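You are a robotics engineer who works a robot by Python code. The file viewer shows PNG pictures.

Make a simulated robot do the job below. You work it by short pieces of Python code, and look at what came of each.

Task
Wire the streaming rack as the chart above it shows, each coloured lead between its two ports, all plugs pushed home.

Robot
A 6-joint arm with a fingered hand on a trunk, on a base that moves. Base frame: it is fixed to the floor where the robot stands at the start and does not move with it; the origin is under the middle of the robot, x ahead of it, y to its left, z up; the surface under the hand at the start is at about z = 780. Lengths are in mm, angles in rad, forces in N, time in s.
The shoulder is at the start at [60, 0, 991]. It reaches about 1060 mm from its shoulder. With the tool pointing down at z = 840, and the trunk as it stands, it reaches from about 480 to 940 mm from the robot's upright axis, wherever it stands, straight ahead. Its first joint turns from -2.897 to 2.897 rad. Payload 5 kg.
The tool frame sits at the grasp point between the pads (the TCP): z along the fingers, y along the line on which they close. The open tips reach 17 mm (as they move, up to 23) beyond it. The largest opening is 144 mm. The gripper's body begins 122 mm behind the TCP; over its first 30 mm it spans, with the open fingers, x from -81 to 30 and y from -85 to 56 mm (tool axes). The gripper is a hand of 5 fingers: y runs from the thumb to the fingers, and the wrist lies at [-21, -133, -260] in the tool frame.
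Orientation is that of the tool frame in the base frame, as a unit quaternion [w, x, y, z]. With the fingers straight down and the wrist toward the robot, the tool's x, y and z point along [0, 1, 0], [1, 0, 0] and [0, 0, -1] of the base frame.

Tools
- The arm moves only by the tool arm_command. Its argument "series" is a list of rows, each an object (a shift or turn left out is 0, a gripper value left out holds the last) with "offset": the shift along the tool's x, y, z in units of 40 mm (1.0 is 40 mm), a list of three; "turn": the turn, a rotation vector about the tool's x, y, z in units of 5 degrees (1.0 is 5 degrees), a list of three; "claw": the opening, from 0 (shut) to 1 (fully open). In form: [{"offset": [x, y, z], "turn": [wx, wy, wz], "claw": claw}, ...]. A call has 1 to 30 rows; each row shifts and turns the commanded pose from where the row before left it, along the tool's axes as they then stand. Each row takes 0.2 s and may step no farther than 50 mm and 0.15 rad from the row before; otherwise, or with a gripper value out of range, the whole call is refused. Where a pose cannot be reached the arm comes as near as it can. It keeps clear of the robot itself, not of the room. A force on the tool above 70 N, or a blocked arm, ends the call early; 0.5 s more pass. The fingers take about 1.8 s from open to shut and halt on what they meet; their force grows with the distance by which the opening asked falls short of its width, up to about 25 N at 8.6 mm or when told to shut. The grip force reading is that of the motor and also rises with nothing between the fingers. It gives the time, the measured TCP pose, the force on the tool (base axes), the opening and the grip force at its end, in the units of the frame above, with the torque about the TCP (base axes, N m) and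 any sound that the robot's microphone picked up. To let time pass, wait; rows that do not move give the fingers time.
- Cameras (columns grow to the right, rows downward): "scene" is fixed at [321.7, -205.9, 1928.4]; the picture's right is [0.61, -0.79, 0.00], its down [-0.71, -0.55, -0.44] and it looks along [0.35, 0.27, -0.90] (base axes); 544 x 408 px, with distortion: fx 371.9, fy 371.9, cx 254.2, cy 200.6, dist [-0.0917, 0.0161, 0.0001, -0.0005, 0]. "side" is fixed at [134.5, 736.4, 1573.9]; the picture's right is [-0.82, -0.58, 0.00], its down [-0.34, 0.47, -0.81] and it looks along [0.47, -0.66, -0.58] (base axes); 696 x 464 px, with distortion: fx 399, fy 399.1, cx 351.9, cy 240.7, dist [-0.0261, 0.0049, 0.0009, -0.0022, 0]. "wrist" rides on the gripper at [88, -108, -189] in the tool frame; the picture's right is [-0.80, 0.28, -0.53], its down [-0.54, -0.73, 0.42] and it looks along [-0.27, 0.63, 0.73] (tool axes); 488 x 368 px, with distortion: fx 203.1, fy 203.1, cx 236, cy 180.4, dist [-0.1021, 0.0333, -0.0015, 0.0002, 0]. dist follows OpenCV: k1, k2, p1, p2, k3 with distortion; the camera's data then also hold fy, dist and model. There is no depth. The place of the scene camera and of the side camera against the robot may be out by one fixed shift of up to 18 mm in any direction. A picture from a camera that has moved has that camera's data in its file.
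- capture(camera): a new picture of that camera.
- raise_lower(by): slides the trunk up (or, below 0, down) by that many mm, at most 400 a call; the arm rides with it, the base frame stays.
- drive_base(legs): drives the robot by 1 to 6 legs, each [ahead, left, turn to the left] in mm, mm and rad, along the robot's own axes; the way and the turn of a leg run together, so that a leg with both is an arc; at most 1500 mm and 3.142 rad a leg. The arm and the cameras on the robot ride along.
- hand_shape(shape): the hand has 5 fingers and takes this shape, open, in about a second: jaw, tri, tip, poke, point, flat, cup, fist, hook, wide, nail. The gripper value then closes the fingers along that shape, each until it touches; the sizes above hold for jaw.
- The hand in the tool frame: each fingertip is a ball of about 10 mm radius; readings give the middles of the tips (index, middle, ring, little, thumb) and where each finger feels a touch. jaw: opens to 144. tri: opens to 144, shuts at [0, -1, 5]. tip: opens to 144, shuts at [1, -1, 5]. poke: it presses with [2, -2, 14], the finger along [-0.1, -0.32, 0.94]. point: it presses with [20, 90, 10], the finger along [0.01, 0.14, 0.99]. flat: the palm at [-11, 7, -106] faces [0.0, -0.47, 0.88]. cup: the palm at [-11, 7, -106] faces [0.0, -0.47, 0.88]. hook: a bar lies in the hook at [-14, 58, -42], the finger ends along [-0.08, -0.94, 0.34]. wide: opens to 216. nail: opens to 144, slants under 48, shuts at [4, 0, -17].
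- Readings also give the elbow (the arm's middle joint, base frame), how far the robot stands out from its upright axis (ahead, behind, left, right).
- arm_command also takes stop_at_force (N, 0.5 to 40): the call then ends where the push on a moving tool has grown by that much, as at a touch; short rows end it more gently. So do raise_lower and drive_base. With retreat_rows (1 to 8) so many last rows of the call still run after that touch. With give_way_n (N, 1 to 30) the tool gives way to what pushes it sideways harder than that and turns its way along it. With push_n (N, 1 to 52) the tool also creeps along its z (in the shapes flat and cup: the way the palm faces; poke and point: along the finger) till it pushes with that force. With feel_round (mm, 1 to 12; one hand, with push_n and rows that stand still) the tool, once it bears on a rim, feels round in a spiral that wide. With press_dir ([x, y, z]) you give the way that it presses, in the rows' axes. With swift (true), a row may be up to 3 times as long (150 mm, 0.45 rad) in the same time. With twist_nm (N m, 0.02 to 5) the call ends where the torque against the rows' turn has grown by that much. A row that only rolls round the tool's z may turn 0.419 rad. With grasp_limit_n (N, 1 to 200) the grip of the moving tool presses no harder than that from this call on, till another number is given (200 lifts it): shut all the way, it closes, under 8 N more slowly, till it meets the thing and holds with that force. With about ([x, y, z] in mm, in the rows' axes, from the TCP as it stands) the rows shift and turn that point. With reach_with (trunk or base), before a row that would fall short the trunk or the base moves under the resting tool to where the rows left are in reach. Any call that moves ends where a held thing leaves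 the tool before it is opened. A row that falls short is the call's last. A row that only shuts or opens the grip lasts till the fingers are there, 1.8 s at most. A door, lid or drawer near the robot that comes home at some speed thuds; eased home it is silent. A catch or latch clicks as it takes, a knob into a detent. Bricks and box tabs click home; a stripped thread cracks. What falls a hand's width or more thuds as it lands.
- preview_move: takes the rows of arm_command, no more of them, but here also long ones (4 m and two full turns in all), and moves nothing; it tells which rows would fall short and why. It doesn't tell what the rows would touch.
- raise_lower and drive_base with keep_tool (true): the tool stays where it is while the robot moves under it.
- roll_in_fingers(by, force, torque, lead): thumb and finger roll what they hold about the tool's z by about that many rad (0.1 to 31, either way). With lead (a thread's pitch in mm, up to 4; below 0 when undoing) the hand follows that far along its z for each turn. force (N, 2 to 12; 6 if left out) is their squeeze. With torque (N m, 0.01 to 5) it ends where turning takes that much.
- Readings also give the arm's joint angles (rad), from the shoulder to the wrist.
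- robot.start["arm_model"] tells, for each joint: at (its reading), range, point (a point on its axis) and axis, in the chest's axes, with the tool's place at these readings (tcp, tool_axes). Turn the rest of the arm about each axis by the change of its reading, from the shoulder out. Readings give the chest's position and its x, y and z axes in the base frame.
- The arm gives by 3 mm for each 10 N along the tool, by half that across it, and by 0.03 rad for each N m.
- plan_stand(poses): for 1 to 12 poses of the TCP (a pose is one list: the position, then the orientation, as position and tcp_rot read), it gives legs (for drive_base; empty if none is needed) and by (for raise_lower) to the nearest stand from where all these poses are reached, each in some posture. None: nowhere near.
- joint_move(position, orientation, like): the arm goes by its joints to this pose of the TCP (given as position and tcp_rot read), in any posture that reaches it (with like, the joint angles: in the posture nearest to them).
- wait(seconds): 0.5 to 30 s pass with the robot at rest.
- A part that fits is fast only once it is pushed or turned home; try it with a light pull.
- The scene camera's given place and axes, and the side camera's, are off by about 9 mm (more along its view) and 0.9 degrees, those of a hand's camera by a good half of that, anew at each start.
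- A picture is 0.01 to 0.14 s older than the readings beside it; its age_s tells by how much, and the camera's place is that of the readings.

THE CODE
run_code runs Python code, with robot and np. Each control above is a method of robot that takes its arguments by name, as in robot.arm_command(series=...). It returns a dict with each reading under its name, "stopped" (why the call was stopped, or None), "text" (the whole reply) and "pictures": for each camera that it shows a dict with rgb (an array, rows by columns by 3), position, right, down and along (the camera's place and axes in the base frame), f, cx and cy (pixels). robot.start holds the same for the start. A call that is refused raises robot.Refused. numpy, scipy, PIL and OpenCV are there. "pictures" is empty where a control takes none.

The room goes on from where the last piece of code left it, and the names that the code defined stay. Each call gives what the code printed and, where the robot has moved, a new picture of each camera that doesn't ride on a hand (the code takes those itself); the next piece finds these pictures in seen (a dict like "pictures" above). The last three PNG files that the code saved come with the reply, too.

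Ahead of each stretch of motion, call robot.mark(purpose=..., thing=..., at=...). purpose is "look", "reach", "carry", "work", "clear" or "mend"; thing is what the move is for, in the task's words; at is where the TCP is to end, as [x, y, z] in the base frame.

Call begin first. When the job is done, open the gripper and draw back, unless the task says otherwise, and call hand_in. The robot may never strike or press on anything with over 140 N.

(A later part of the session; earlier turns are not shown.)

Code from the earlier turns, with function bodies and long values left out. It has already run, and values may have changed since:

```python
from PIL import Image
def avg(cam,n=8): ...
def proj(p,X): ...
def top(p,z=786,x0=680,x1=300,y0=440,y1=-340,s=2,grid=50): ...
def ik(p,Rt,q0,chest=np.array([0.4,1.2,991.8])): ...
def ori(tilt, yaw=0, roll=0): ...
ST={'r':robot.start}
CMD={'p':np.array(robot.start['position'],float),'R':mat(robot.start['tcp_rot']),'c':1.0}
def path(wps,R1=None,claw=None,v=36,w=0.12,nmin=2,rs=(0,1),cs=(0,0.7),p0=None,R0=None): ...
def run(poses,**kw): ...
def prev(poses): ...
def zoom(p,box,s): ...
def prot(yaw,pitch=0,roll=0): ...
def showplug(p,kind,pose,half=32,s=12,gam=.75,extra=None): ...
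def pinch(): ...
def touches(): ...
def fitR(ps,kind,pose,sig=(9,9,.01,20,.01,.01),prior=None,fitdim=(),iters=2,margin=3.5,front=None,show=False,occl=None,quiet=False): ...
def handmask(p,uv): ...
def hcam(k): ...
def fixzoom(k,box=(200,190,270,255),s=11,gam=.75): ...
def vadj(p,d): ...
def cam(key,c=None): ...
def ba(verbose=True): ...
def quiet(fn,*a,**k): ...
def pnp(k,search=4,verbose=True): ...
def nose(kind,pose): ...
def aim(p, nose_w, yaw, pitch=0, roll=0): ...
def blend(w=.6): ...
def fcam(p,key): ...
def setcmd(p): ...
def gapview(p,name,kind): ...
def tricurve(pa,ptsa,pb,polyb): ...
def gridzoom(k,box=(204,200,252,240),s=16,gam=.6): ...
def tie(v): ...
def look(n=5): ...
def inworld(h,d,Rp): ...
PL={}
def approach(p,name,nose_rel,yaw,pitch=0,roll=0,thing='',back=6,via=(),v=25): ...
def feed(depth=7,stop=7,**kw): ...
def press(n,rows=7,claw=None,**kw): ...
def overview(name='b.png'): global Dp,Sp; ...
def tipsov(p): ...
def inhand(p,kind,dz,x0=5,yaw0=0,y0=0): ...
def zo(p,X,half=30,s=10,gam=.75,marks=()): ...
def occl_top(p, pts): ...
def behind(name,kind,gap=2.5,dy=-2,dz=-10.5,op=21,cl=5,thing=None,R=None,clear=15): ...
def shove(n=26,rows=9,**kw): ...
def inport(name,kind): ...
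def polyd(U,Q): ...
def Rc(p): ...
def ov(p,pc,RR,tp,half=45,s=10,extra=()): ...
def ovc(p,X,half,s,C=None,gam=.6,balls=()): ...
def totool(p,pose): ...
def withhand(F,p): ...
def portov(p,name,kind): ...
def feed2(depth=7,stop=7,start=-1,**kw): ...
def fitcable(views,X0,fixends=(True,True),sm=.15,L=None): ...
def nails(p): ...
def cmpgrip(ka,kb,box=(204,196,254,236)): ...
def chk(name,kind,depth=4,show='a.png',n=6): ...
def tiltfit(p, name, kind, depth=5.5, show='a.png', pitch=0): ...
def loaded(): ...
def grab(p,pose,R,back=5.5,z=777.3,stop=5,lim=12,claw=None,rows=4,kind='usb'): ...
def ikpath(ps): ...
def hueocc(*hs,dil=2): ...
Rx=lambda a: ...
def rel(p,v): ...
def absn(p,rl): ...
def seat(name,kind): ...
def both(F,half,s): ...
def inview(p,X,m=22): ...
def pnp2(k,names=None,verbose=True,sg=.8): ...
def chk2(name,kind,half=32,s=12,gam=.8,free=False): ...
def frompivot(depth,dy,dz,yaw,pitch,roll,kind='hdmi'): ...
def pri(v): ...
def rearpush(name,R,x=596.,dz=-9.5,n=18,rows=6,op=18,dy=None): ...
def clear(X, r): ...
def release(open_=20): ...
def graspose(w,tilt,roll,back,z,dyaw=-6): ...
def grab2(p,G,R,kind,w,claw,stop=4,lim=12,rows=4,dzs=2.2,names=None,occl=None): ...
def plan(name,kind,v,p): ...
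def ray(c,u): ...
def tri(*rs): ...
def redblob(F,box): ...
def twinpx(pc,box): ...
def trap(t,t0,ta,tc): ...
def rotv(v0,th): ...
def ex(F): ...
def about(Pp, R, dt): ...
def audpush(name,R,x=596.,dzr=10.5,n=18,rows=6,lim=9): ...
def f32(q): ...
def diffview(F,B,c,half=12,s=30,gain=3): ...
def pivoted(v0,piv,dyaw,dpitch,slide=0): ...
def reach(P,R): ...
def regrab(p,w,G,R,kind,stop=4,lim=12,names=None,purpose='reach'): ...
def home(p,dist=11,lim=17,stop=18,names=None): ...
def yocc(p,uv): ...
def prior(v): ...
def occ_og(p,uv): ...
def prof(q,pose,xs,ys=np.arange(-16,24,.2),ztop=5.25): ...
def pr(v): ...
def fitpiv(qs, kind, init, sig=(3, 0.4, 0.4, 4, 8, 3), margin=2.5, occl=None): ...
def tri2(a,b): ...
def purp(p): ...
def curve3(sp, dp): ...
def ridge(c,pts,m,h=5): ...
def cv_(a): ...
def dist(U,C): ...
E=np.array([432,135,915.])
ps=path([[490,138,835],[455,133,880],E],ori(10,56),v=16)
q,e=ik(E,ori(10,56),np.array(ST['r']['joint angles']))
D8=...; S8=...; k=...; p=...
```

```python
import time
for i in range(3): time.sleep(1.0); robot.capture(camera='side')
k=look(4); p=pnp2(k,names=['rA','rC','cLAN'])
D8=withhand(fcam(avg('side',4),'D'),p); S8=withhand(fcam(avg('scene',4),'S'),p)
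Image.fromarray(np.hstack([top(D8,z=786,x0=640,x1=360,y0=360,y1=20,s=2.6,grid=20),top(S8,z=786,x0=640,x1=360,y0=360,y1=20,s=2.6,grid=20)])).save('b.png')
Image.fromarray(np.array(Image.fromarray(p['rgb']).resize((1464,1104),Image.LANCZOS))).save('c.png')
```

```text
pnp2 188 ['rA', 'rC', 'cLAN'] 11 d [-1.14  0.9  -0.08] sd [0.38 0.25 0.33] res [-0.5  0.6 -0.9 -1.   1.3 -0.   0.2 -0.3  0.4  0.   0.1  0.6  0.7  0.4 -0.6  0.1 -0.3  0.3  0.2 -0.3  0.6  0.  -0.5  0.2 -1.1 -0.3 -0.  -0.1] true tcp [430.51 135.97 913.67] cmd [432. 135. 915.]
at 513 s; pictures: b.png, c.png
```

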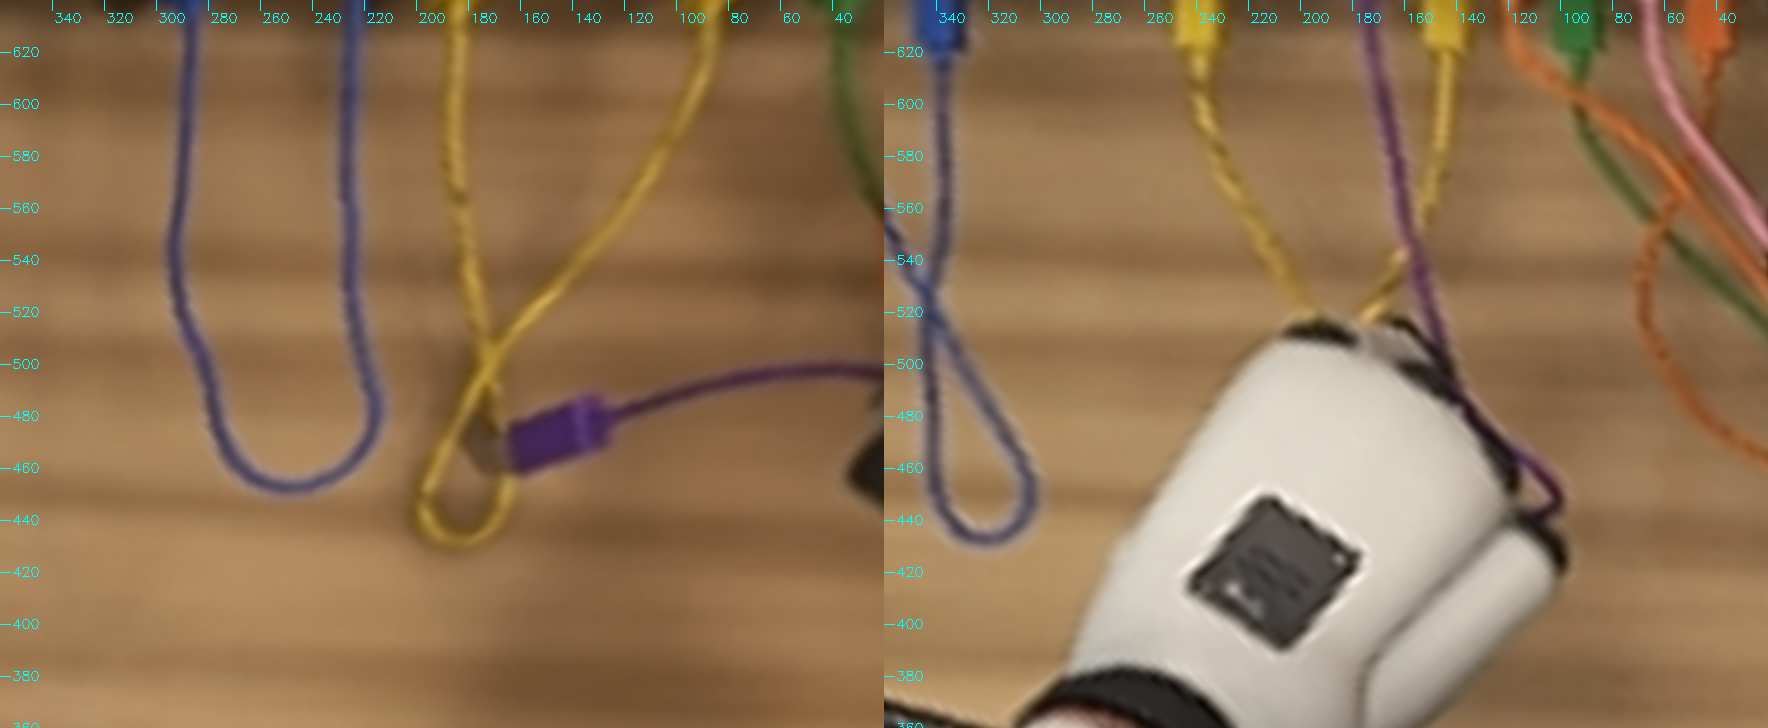

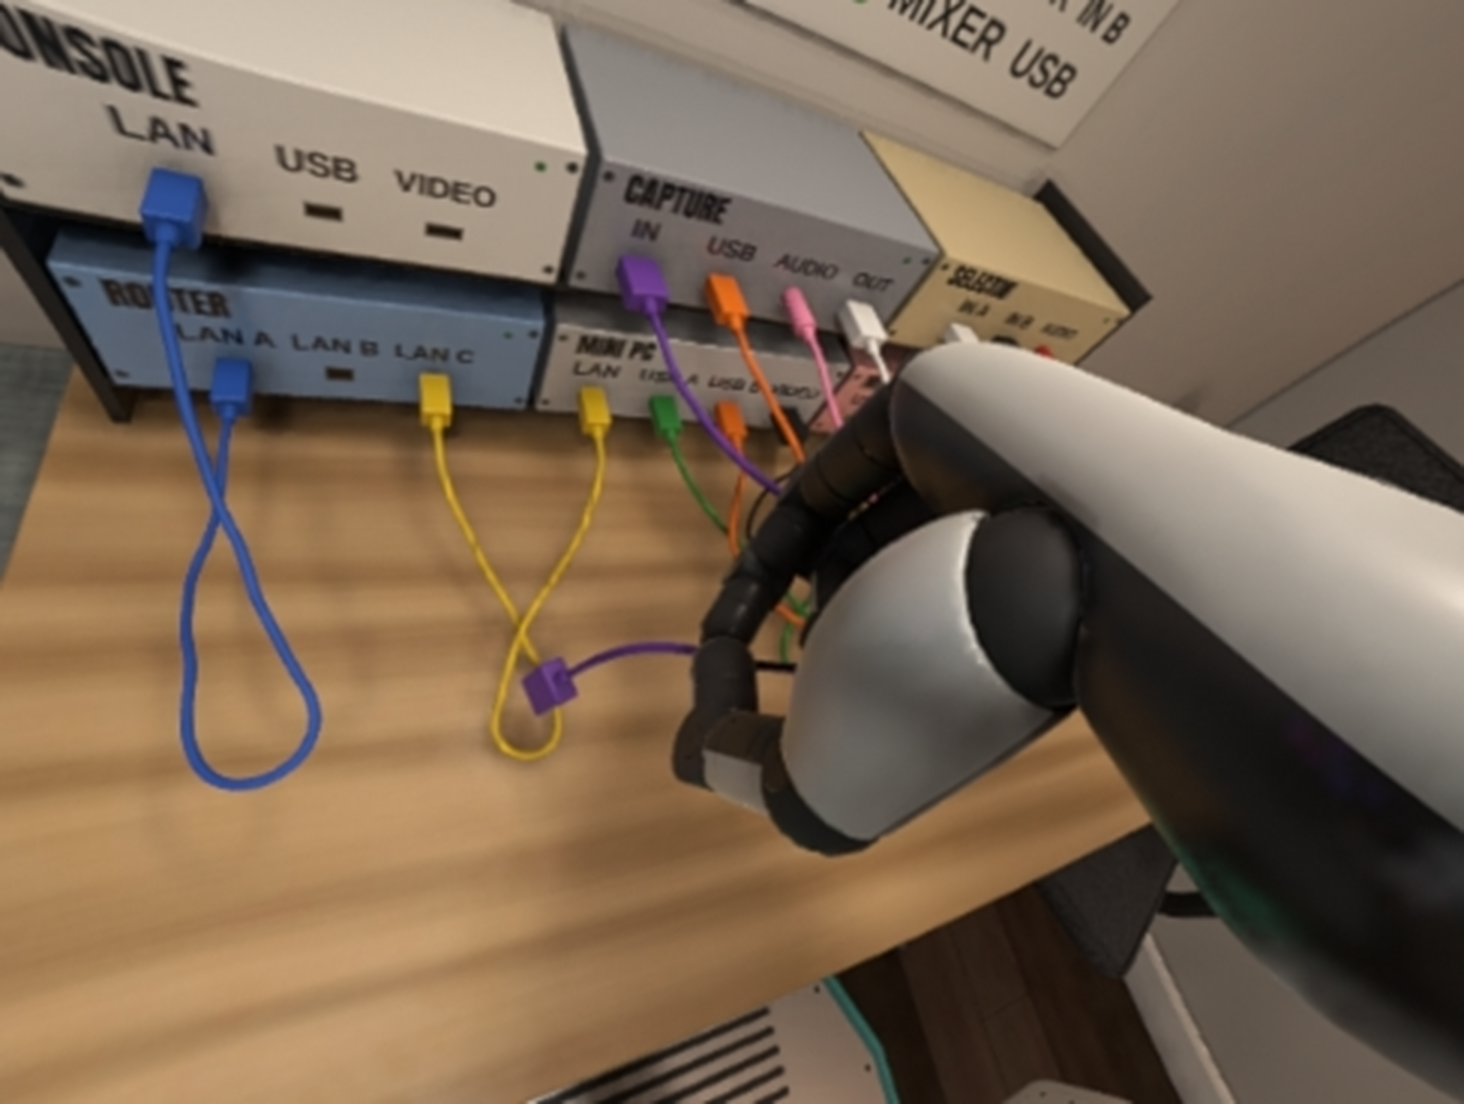

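```python
def tri3(cs,us):
    A=np.zeros((3,3));b=np.zeros(3)
    for c,u in zip(cs,us):
        d=np.ravel(ray(c,u)); d=d/np.linalg.norm(d); M=np.eye(3)-np.outer(d,d); A+=M; b+=M@np.array(c['position'],float)
    return np.linalg.solve(A,b)
C=tri3([p,D8],[[549/3-.33,686/3-.33],proj(D8,np.array([472,147,786.]))[0]]); print(C,C-p['tcp'])
best=None
for yaw0 in (60,90):
    wp=fitR([p,D8],'hdmi',np.r_[C,yaw0,-75,0],sig=(9,9,15,60,20,60),occl=yocc); print(prot(*wp[3:]).T, nose('hdmi',wp)-p['tcp'])
Image.fromarray(np.vstack([showplug(p,'hdmi',wp,half=20,s=16),showplug(D8,'hdmi',wp,half=20,s=16)])).save('a.png')
print('blue'); curve3([[600,338],[560,337],[520,342],[490,342],[460,341],[440,335],[433,322],[440,307],[455,303],[490,324],[520,341],[550,358]],[[630,287],[590,291],[550,294],[520,290],[495,280],[470,276],[457,265],[453,248],[460,226],[480,215],[510,222],[550,226],[630,225]])
```

```text
[455.49 176.39 824.41] [ 24.97  40.42 -89.26]
hdmi pose [454.92 176.73 828.48  59.91 -68.78  -6.14] sd [0.13 0.12 0.32 0.45 0.2  0.5 ] rms 1.58 {}
[[ 0.18  0.31 -0.93]
 [-0.91  0.41 -0.04]
 [ 0.37  0.86  0.36]] [  28.43   47.71 -105.88]
hdmi pose [454.14 178.02 829.62  62.7  -76.28 -47.16] sd [0.1  0.09 0.27 0.61 0.21 0.61] rms 1.02 {}
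[[ 0.11  0.21 -0.97]
 [-0.93 -0.32 -0.17]
 [-0.35  0.92  0.16]] [  26.04   46.73 -105.61]
blue
[600, 338] -> [588.2  315.9  833.44] 0.4
[560, 337] -> [550.54 316.95 828.8 ] 0.3
[520, 342] -> [511.37 319.63 833.49] 0.1
[490, 342] -> [473.72 292.98 889.98] 0.1
[460, 341] -> [446.12 290.71 892.91] 0.1
[440, 335] -> [428.54 287.49 888.14] 0.2
[433, 322] -> [424.12 284.22 869.23] 0.0
[440, 307] -> [434.52 285.54 834.69] 0.0
[455, 303] -> [451.19 289.65 816.57] 0.1
[490, 324] -> [483.89 306.16 825.18] 0.1
[520, 341] -> [511.29 319.01 832.55] 0.4
[550, 358] -> [525.82 302.03 901.2 ] 0.1
at 513 s; pictures: a.png
```

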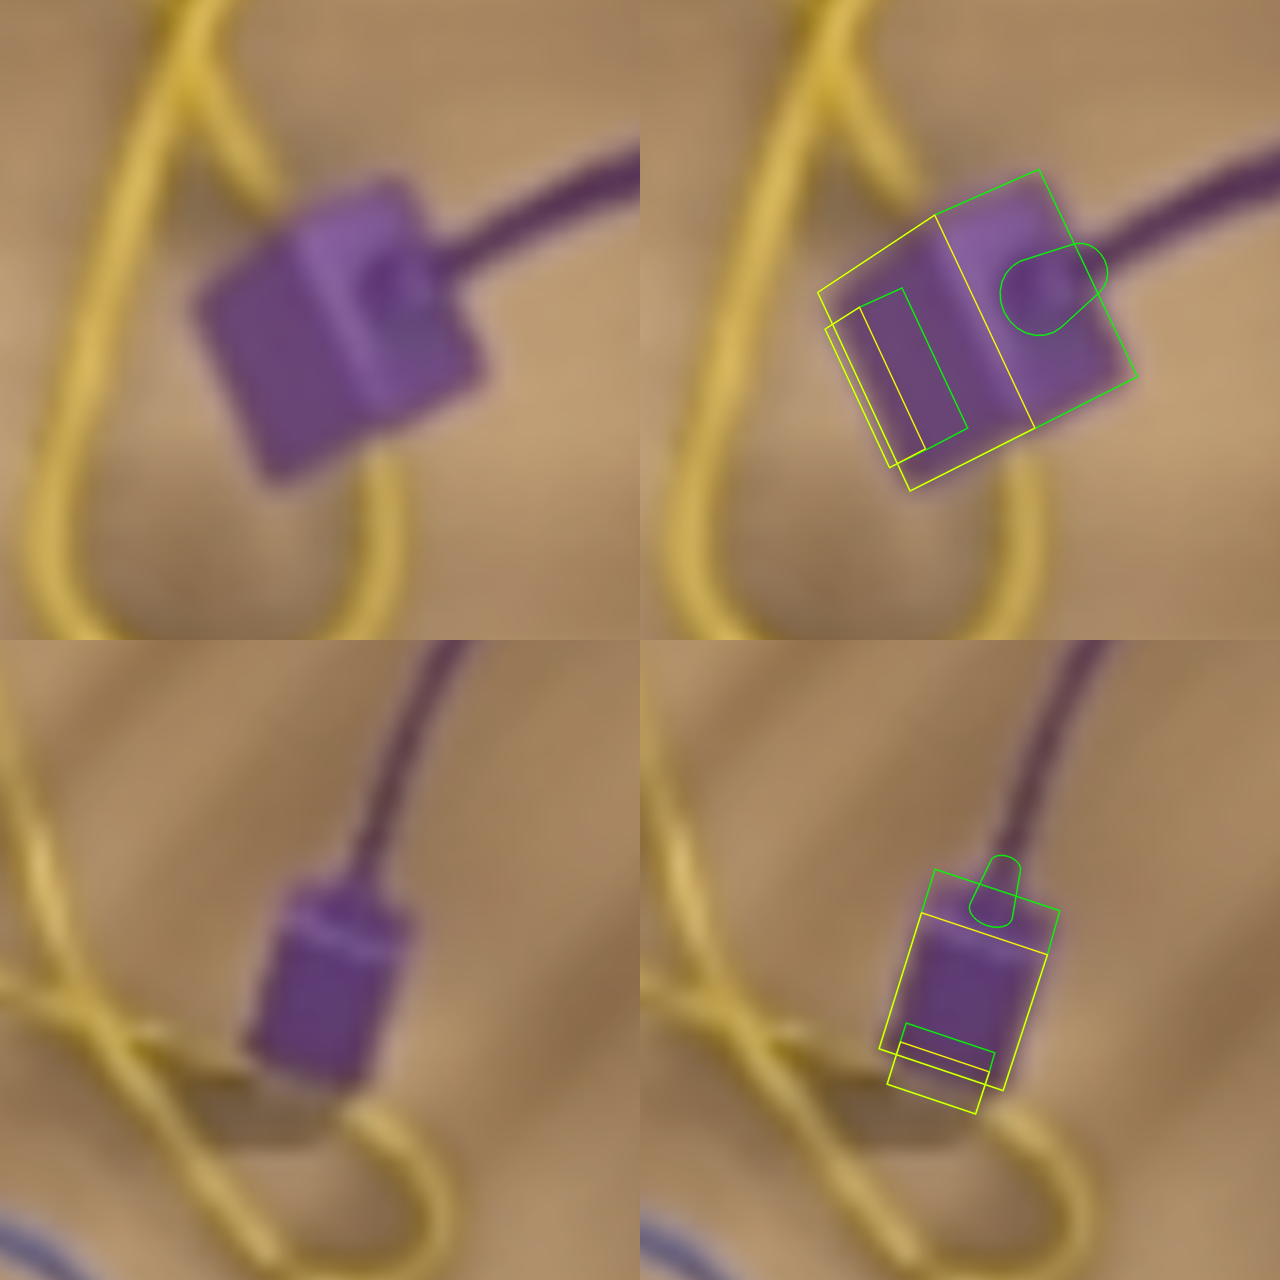

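```python
setcmd(p)
psa=path([[460,180,911],[484,212,900],[487,215,888]],ori(10,60),v=13)
psb=path([[481,184,866],[461,161,836],[440,155,803]],ori(8,50),v=15,p0=psa[-1][0],R0=psa[-1][1])
ps=psa+psb; ikpath(ps); prev(ps); print(len(ps))
robot.mark(purpose='carry',thing=PL['thing'],at=[440.,155.,803.])
r=run(ps); touches()
k=look(6); p=pnp2(k,names=['rA','rC','cLAN'])
D8=withhand(fcam(avg('side',8),'D'),p); S8=withhand(fcam(avg('scene',8),'S'),p)
Image.fromarray(np.hstack([top(D8,z=786,x0=640,x1=360,y0=360,y1=20,s=2.6,grid=20),top(S8,z=786,x0=640,x1=360,y0=360,y1=20,s=2.6,grid=20)])).save('b.png')
Image.fromarray(np.array(Image.fromarray(p['rgb']).resize((1464,1104),Image.LANCZOS))).save('c.png')
```

```text
max err 6.7656526312639874e-12
every row is in reach
fingertips at the last pose, as now bent (base frame): [[447.0, 153.0, 819.0], [423.0, 139.0, 884.0], [405.0, 121.0, 890.0], [393.0, 109.0, 895.0], [433.0, 162.0, 820.0]]
22
t 517.5 p [440.4, 153.8, 803.1] F [0.3, -0.2, -0.4] T [-0.02, 0.01, 0.0] open 0.0 grip 11.7 stop None
  > joints allow a turn about the tool's z of: [2.793, -0.175]
   meas-cmd [ 0.4 -1.2  0.1] deg [ 0.19 -0.27  0.09] tips [5.4, 6.1, -15.3] [2.8, -11.7, -17.2]
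pnp2 189 ['rA', 'rC'] 9 d [ 1.1   0.87 -0.73] sd [0.41 0.28 0.27] res [ 1.7  2.1 -1.8 -1.9  0.8 -0.2 -1.8 -0.1  0.1 -0.5 -0.1  1.2 -1.6 -0.8  0.7 -0.1 -0.8  0.3 -0.4 -0.3  1.3  1.5] true tcp [441.51 154.8  802.76] cmd [440. 155. 803.]
at 518 s; pictures: scene, side, b.png, c.png
```

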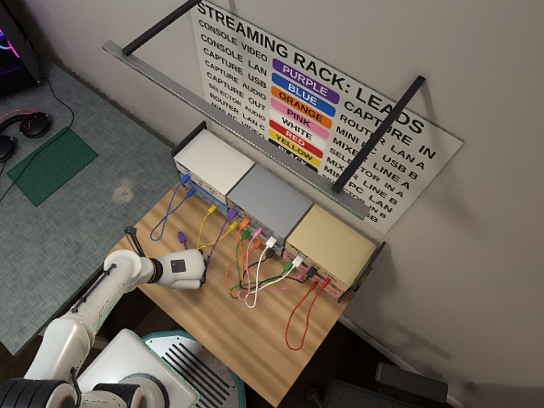

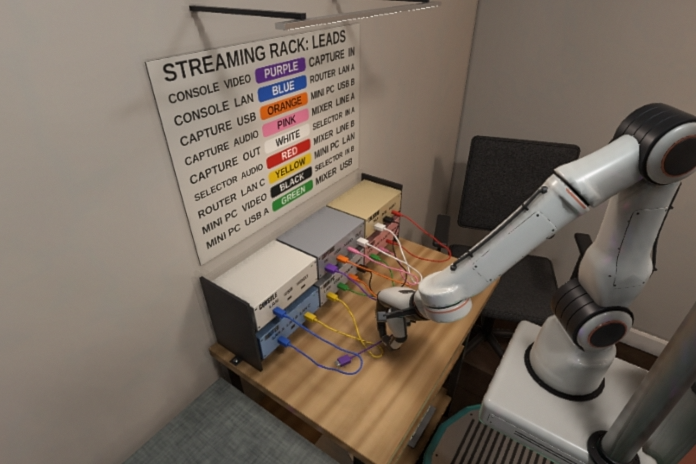

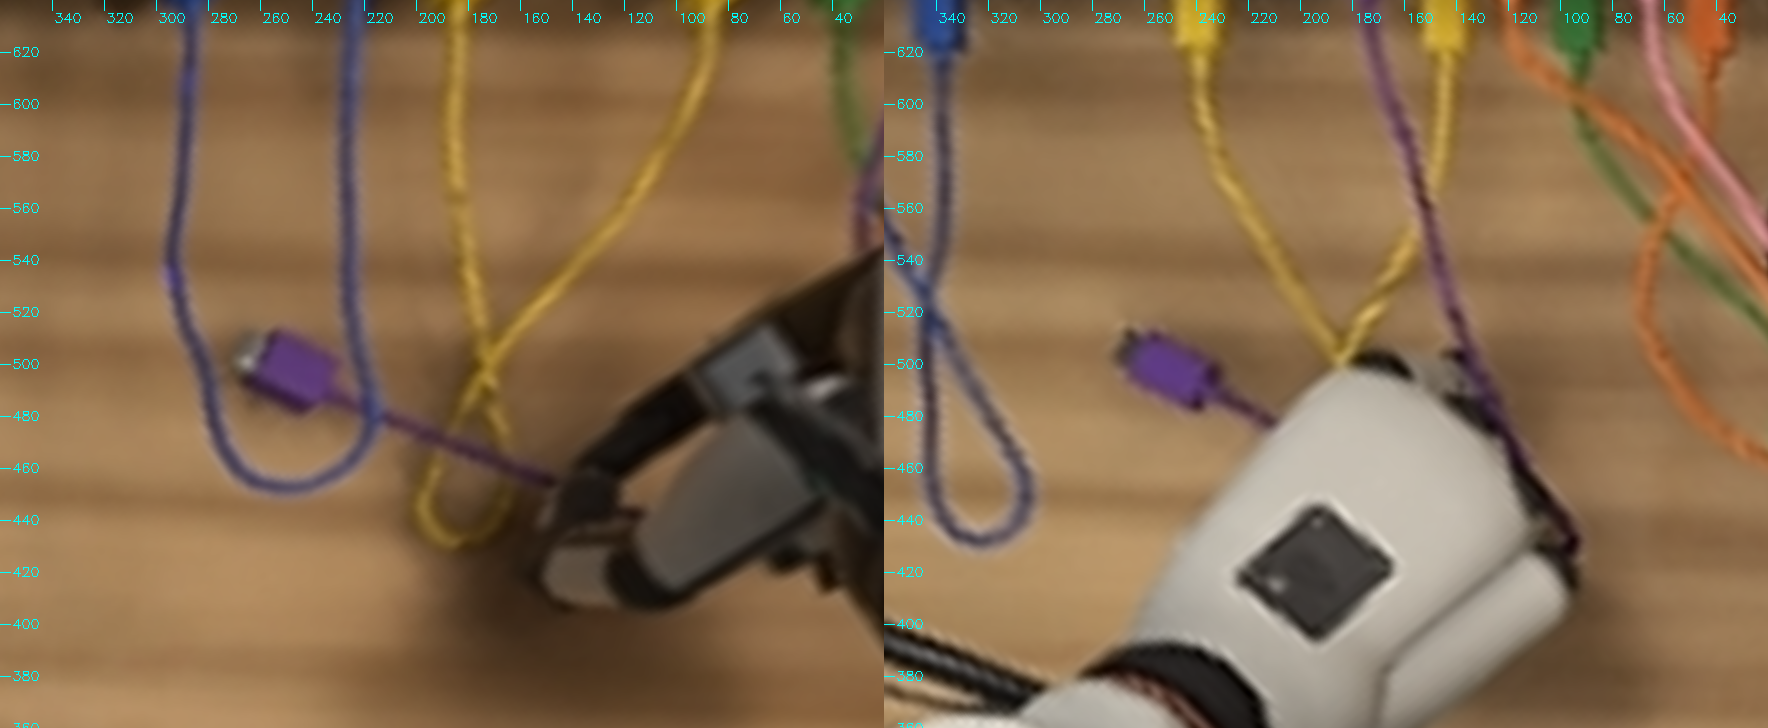

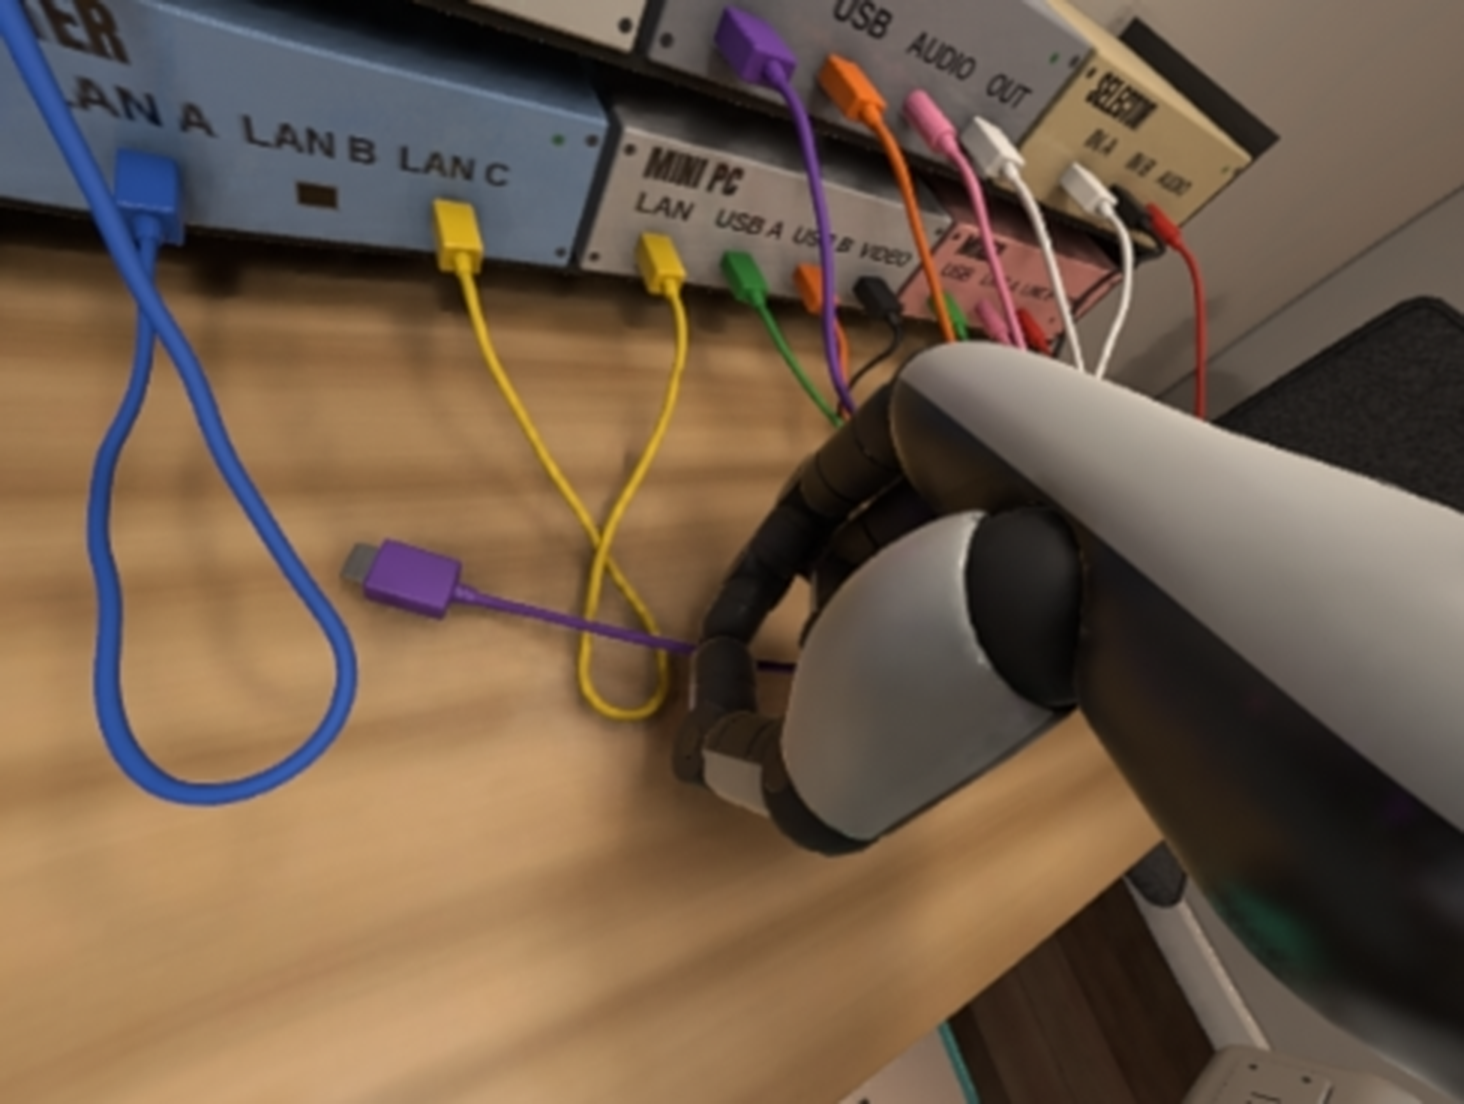

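```python
w=fitR([p],'hdmi',[496,250,786.9,58,0,0]); G,R=graspose(w,23,0,10,779.4,dyaw=-6); print(G)
setcmd(p); P0=CMD['p'].copy(); R0=CMD['R'].copy()
robot.mark(purpose='reach',thing=PL['thing'],at=[float(x) for x in G])
ps0=[(P0+[0,0,-1.5],R0,14/140),(P0+[0,0,-1],R0,22/140),(P0+[2,3,2],R0,28/140)]
ps=ps0+[(a,b,32/140) for a,b,c in path([[462,190,806],G+[-3,-5,19]],R,v=16,p0=ps0[-1][0],R0=R0)]; ikpath(ps); prev(ps)
r=run(ps); touches()
k=look(6); p=pnp2(k,names=['rA','rC','cLAN'])
D8=withhand(fcam(avg('side',8),'D'),p); S8=withhand(fcam(avg('scene',8),'S'),p)
Image.fromarray(np.hstack([top(D8,z=786,x0=640,x1=360,y0=360,y1=20,s=2.6,grid=20),top(S8,z=786,x0=640,x1=360,y0=360,y1=20,s=2.6,grid=20)])).save('b.png')
Image.fromarray(np.array(Image.fromarray(p['rgb']).resize((1464,1104),Image.LANCZOS))).save('c.png')
w1=fitR([p],'hdmi',w); Image.fromarray(showplug(p,'hdmi',w1,half=36,s=11)).save('a.png')
```

```text
hdmi pose [496.76 248.41 786.9   62.6   -0.    -0.  ] sd [0.02 0.02 0.01 0.11 0.01 0.01] rms 0.73 {}
[492.68 239.26 779.4 ]
max err 6.704722574306654e-11
every row is in reach
fingertips at the last pose, as now bent (base frame): [[493.0, 230.0, 814.0], [463.0, 200.0, 871.0], [446.0, 180.0, 870.0], [435.0, 166.0, 871.0], [478.0, 237.0, 816.0]]
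t 520.8 p [489.2, 234.1, 798.0] F [-0.5, -0.4, 0.4] T [-0.03, -0.01, -0.06] open 33.7 grip 0.1 stop None
  > joints allow a turn about the tool's z of: [3.316, -0.175]
   meas-cmd [-0.48 -0.16 -0.4 ] deg [-0.07  0.17  0.15] tips [2.8, 26.9, -16.2] [3.4, -27.8, -18.5]
pnp2 190 ['rA', 'rC', 'cLAN'] 13 d [1.34 0.6  1.28] sd [0.23 0.17 0.18] res [-2.1  1.2 -1.6 -1.4  0.3  1.   0.2  0.1  0.2  0.3  0.9  0.2 -0.3 -0.3 -0.2  0.1 -0.1  0.   0.5 -0.2  0.9 -0.7 -0.1 -0.2 -0.2 -0.6 -0.1  0.1  0.1 -0.  -1.2
 -0.2] true tcp [489.46 234.62 798.54] cmd [489.68 234.26 798.4 ]
hdmi pose [491.74 252.57 786.9   30.15  -0.     0.01] sd [0.05 0.04 0.01 0.13 0.01 0.02] rms 3.00 {}
at 521 s; pictures: scene, side, b.png, c.png, a.png
```

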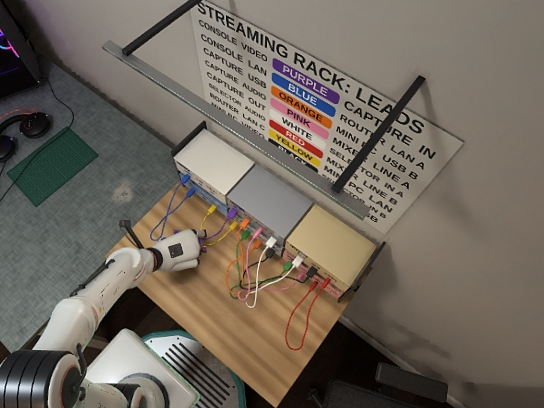

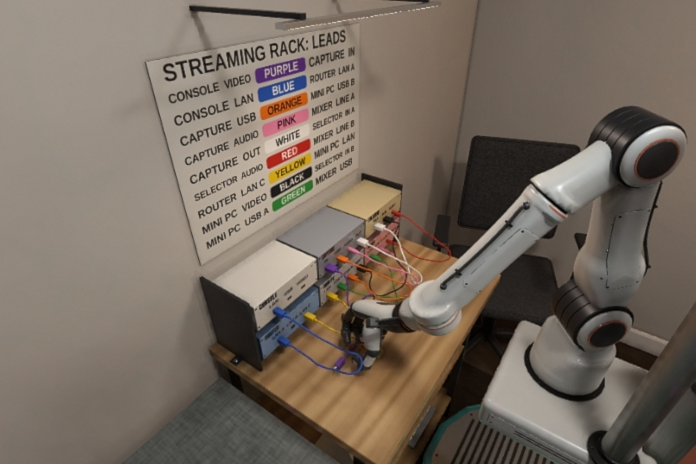

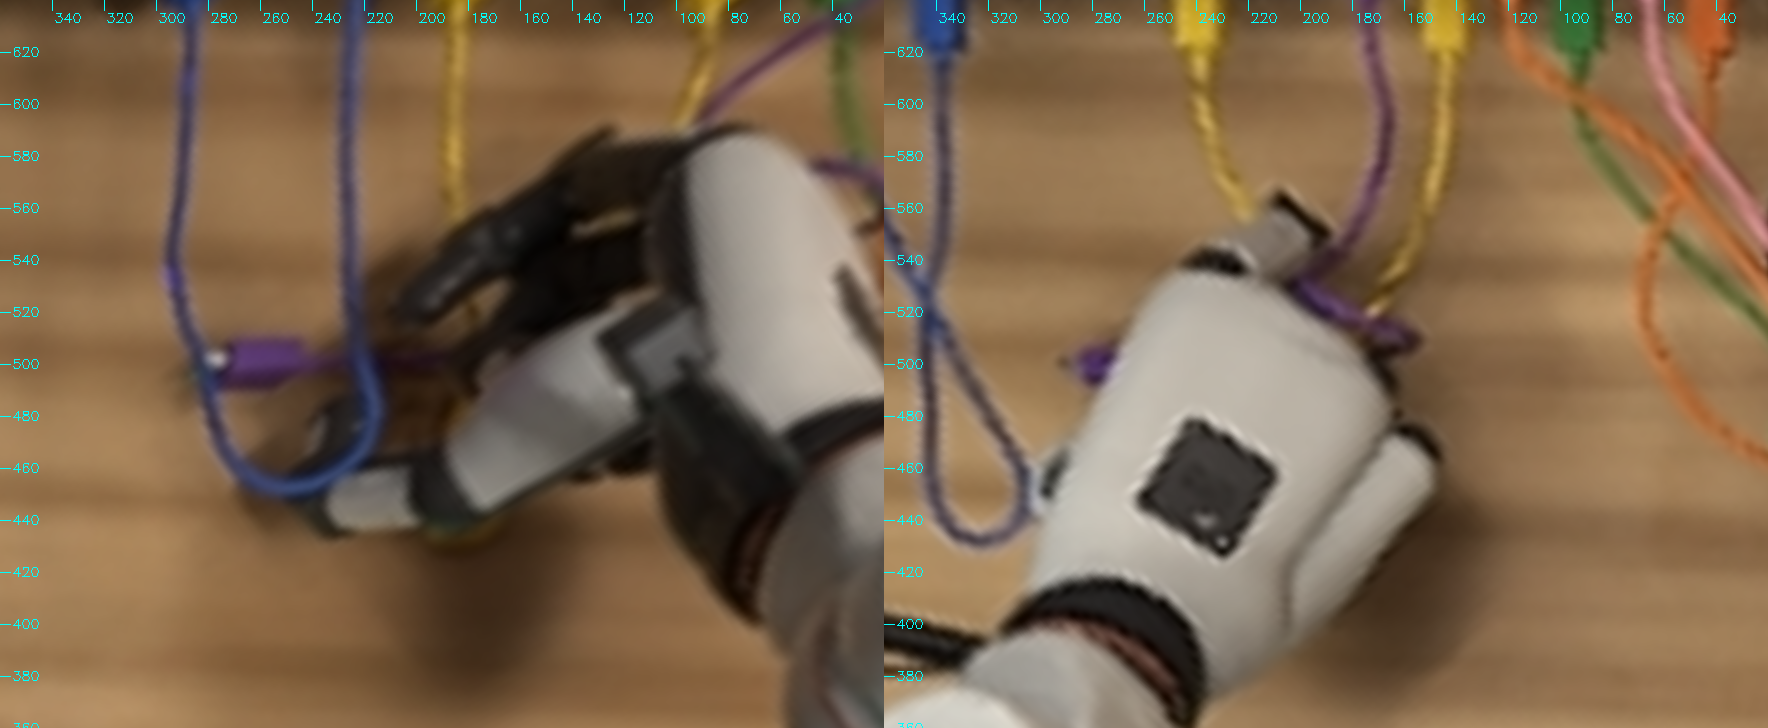

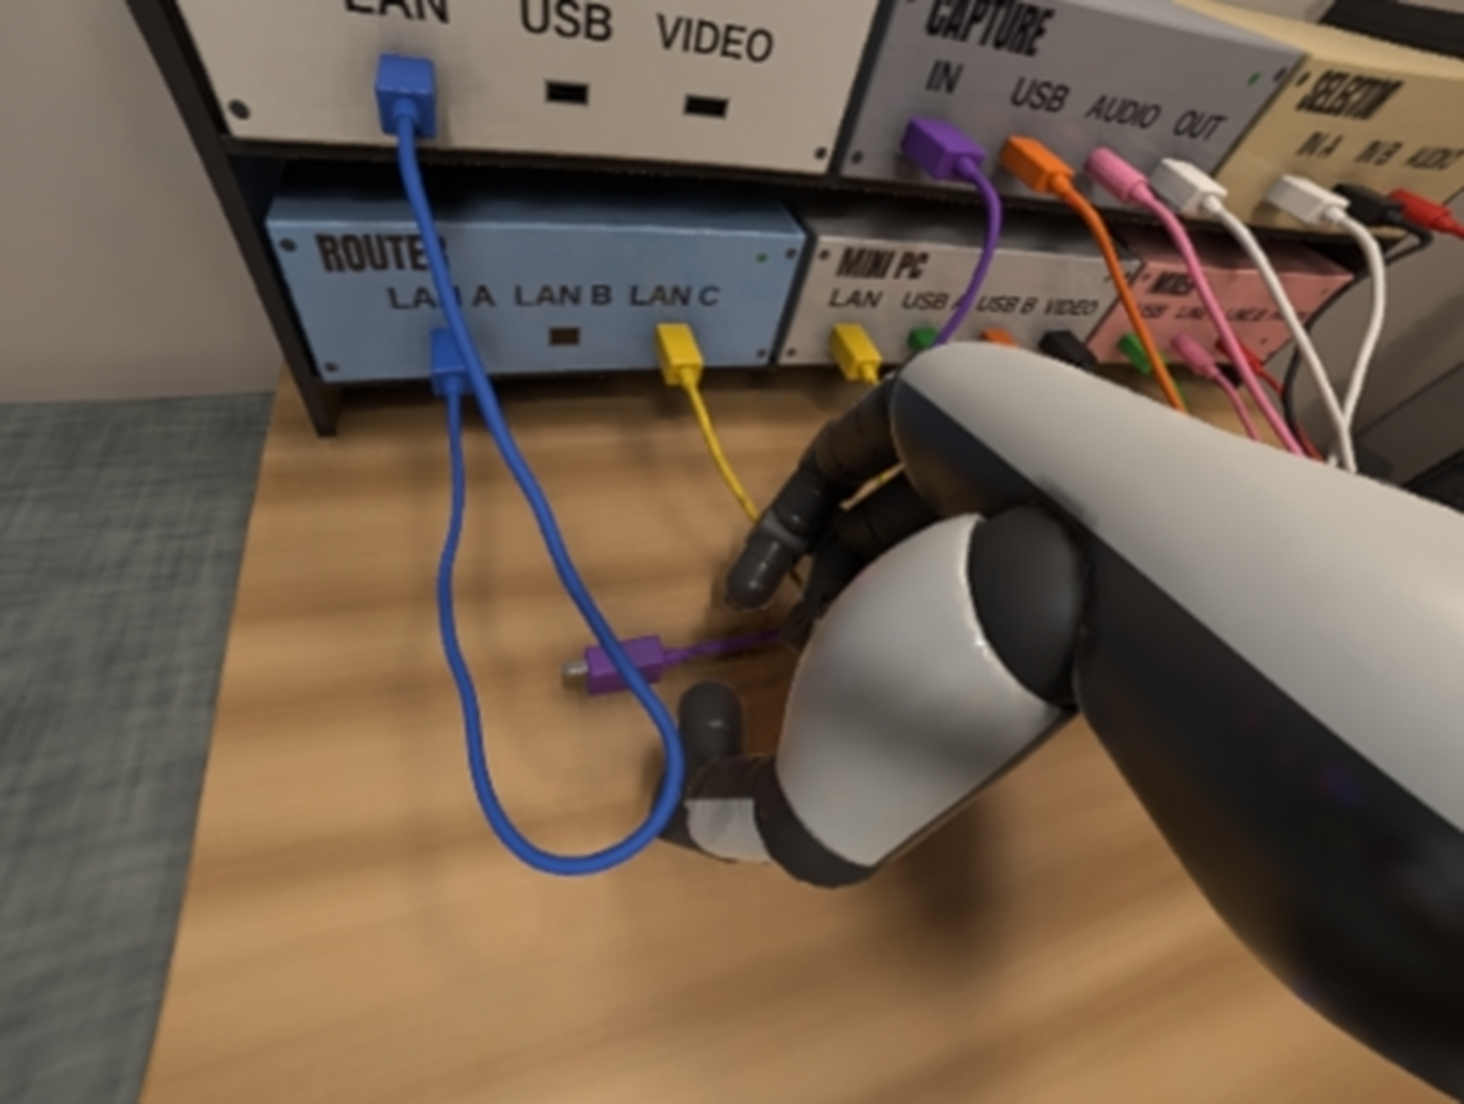

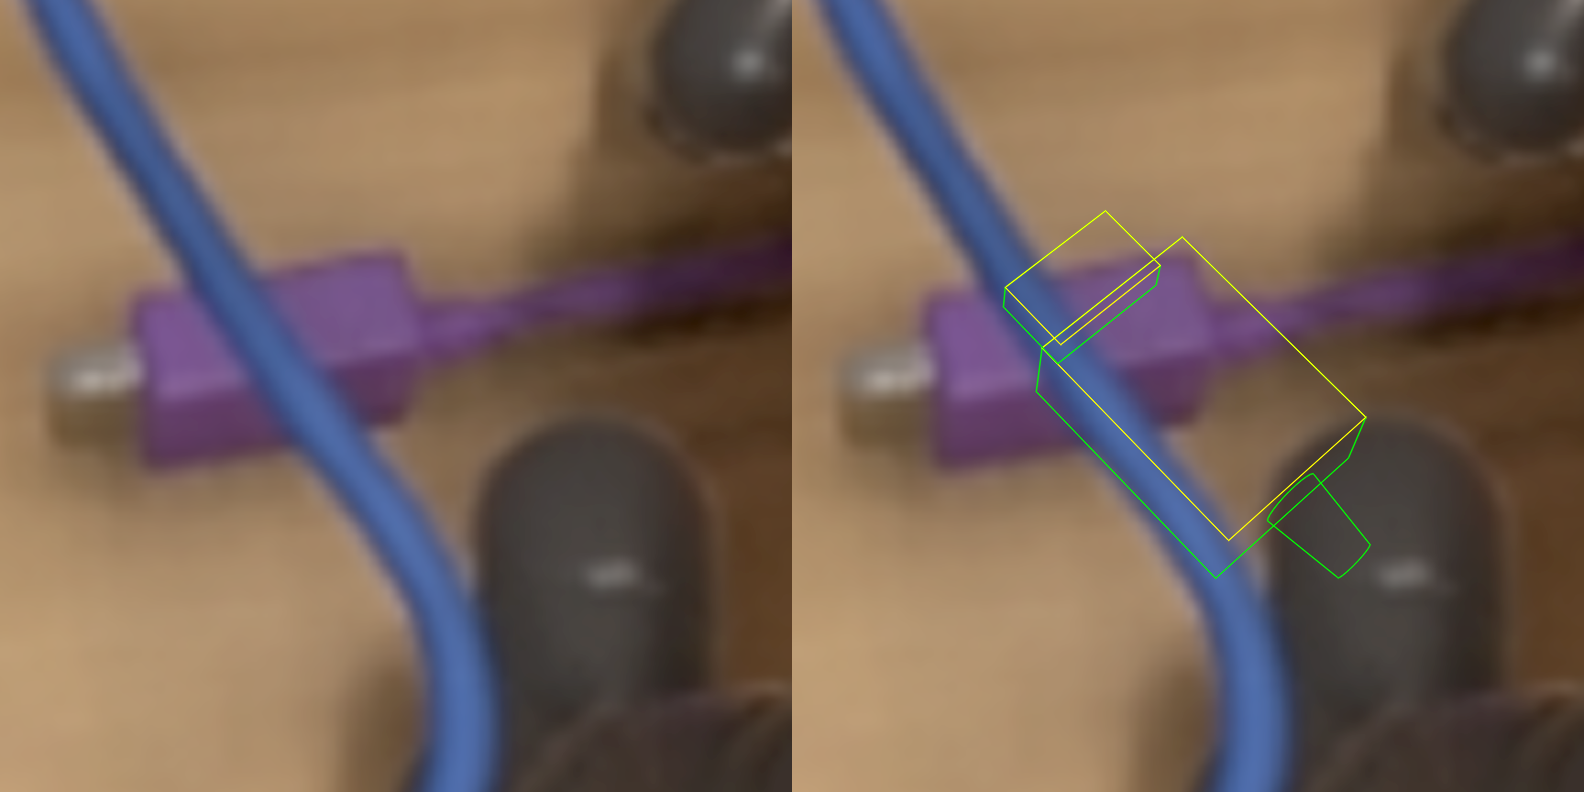

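```python
D8=withhand(fcam(avg('side',16),'D'),p); S8=withhand(fcam(avg('scene',16),'S'),p)
def Z(c,box,s,g=.7):
    im,T_=zoom(c,box,s); return (255*(im/255.)**g).astype(np.uint8)
Image.fromarray(Z(S8,(145,195,255,285),13)).save('a.png'); Image.fromarray(Z(D8,(300,260,420,385),10)).save('b.png')
bo=hueocc('blue') if 'hueocc' in globals() else None
```

```text
at 521 s; pictures: a.png, b.png
```

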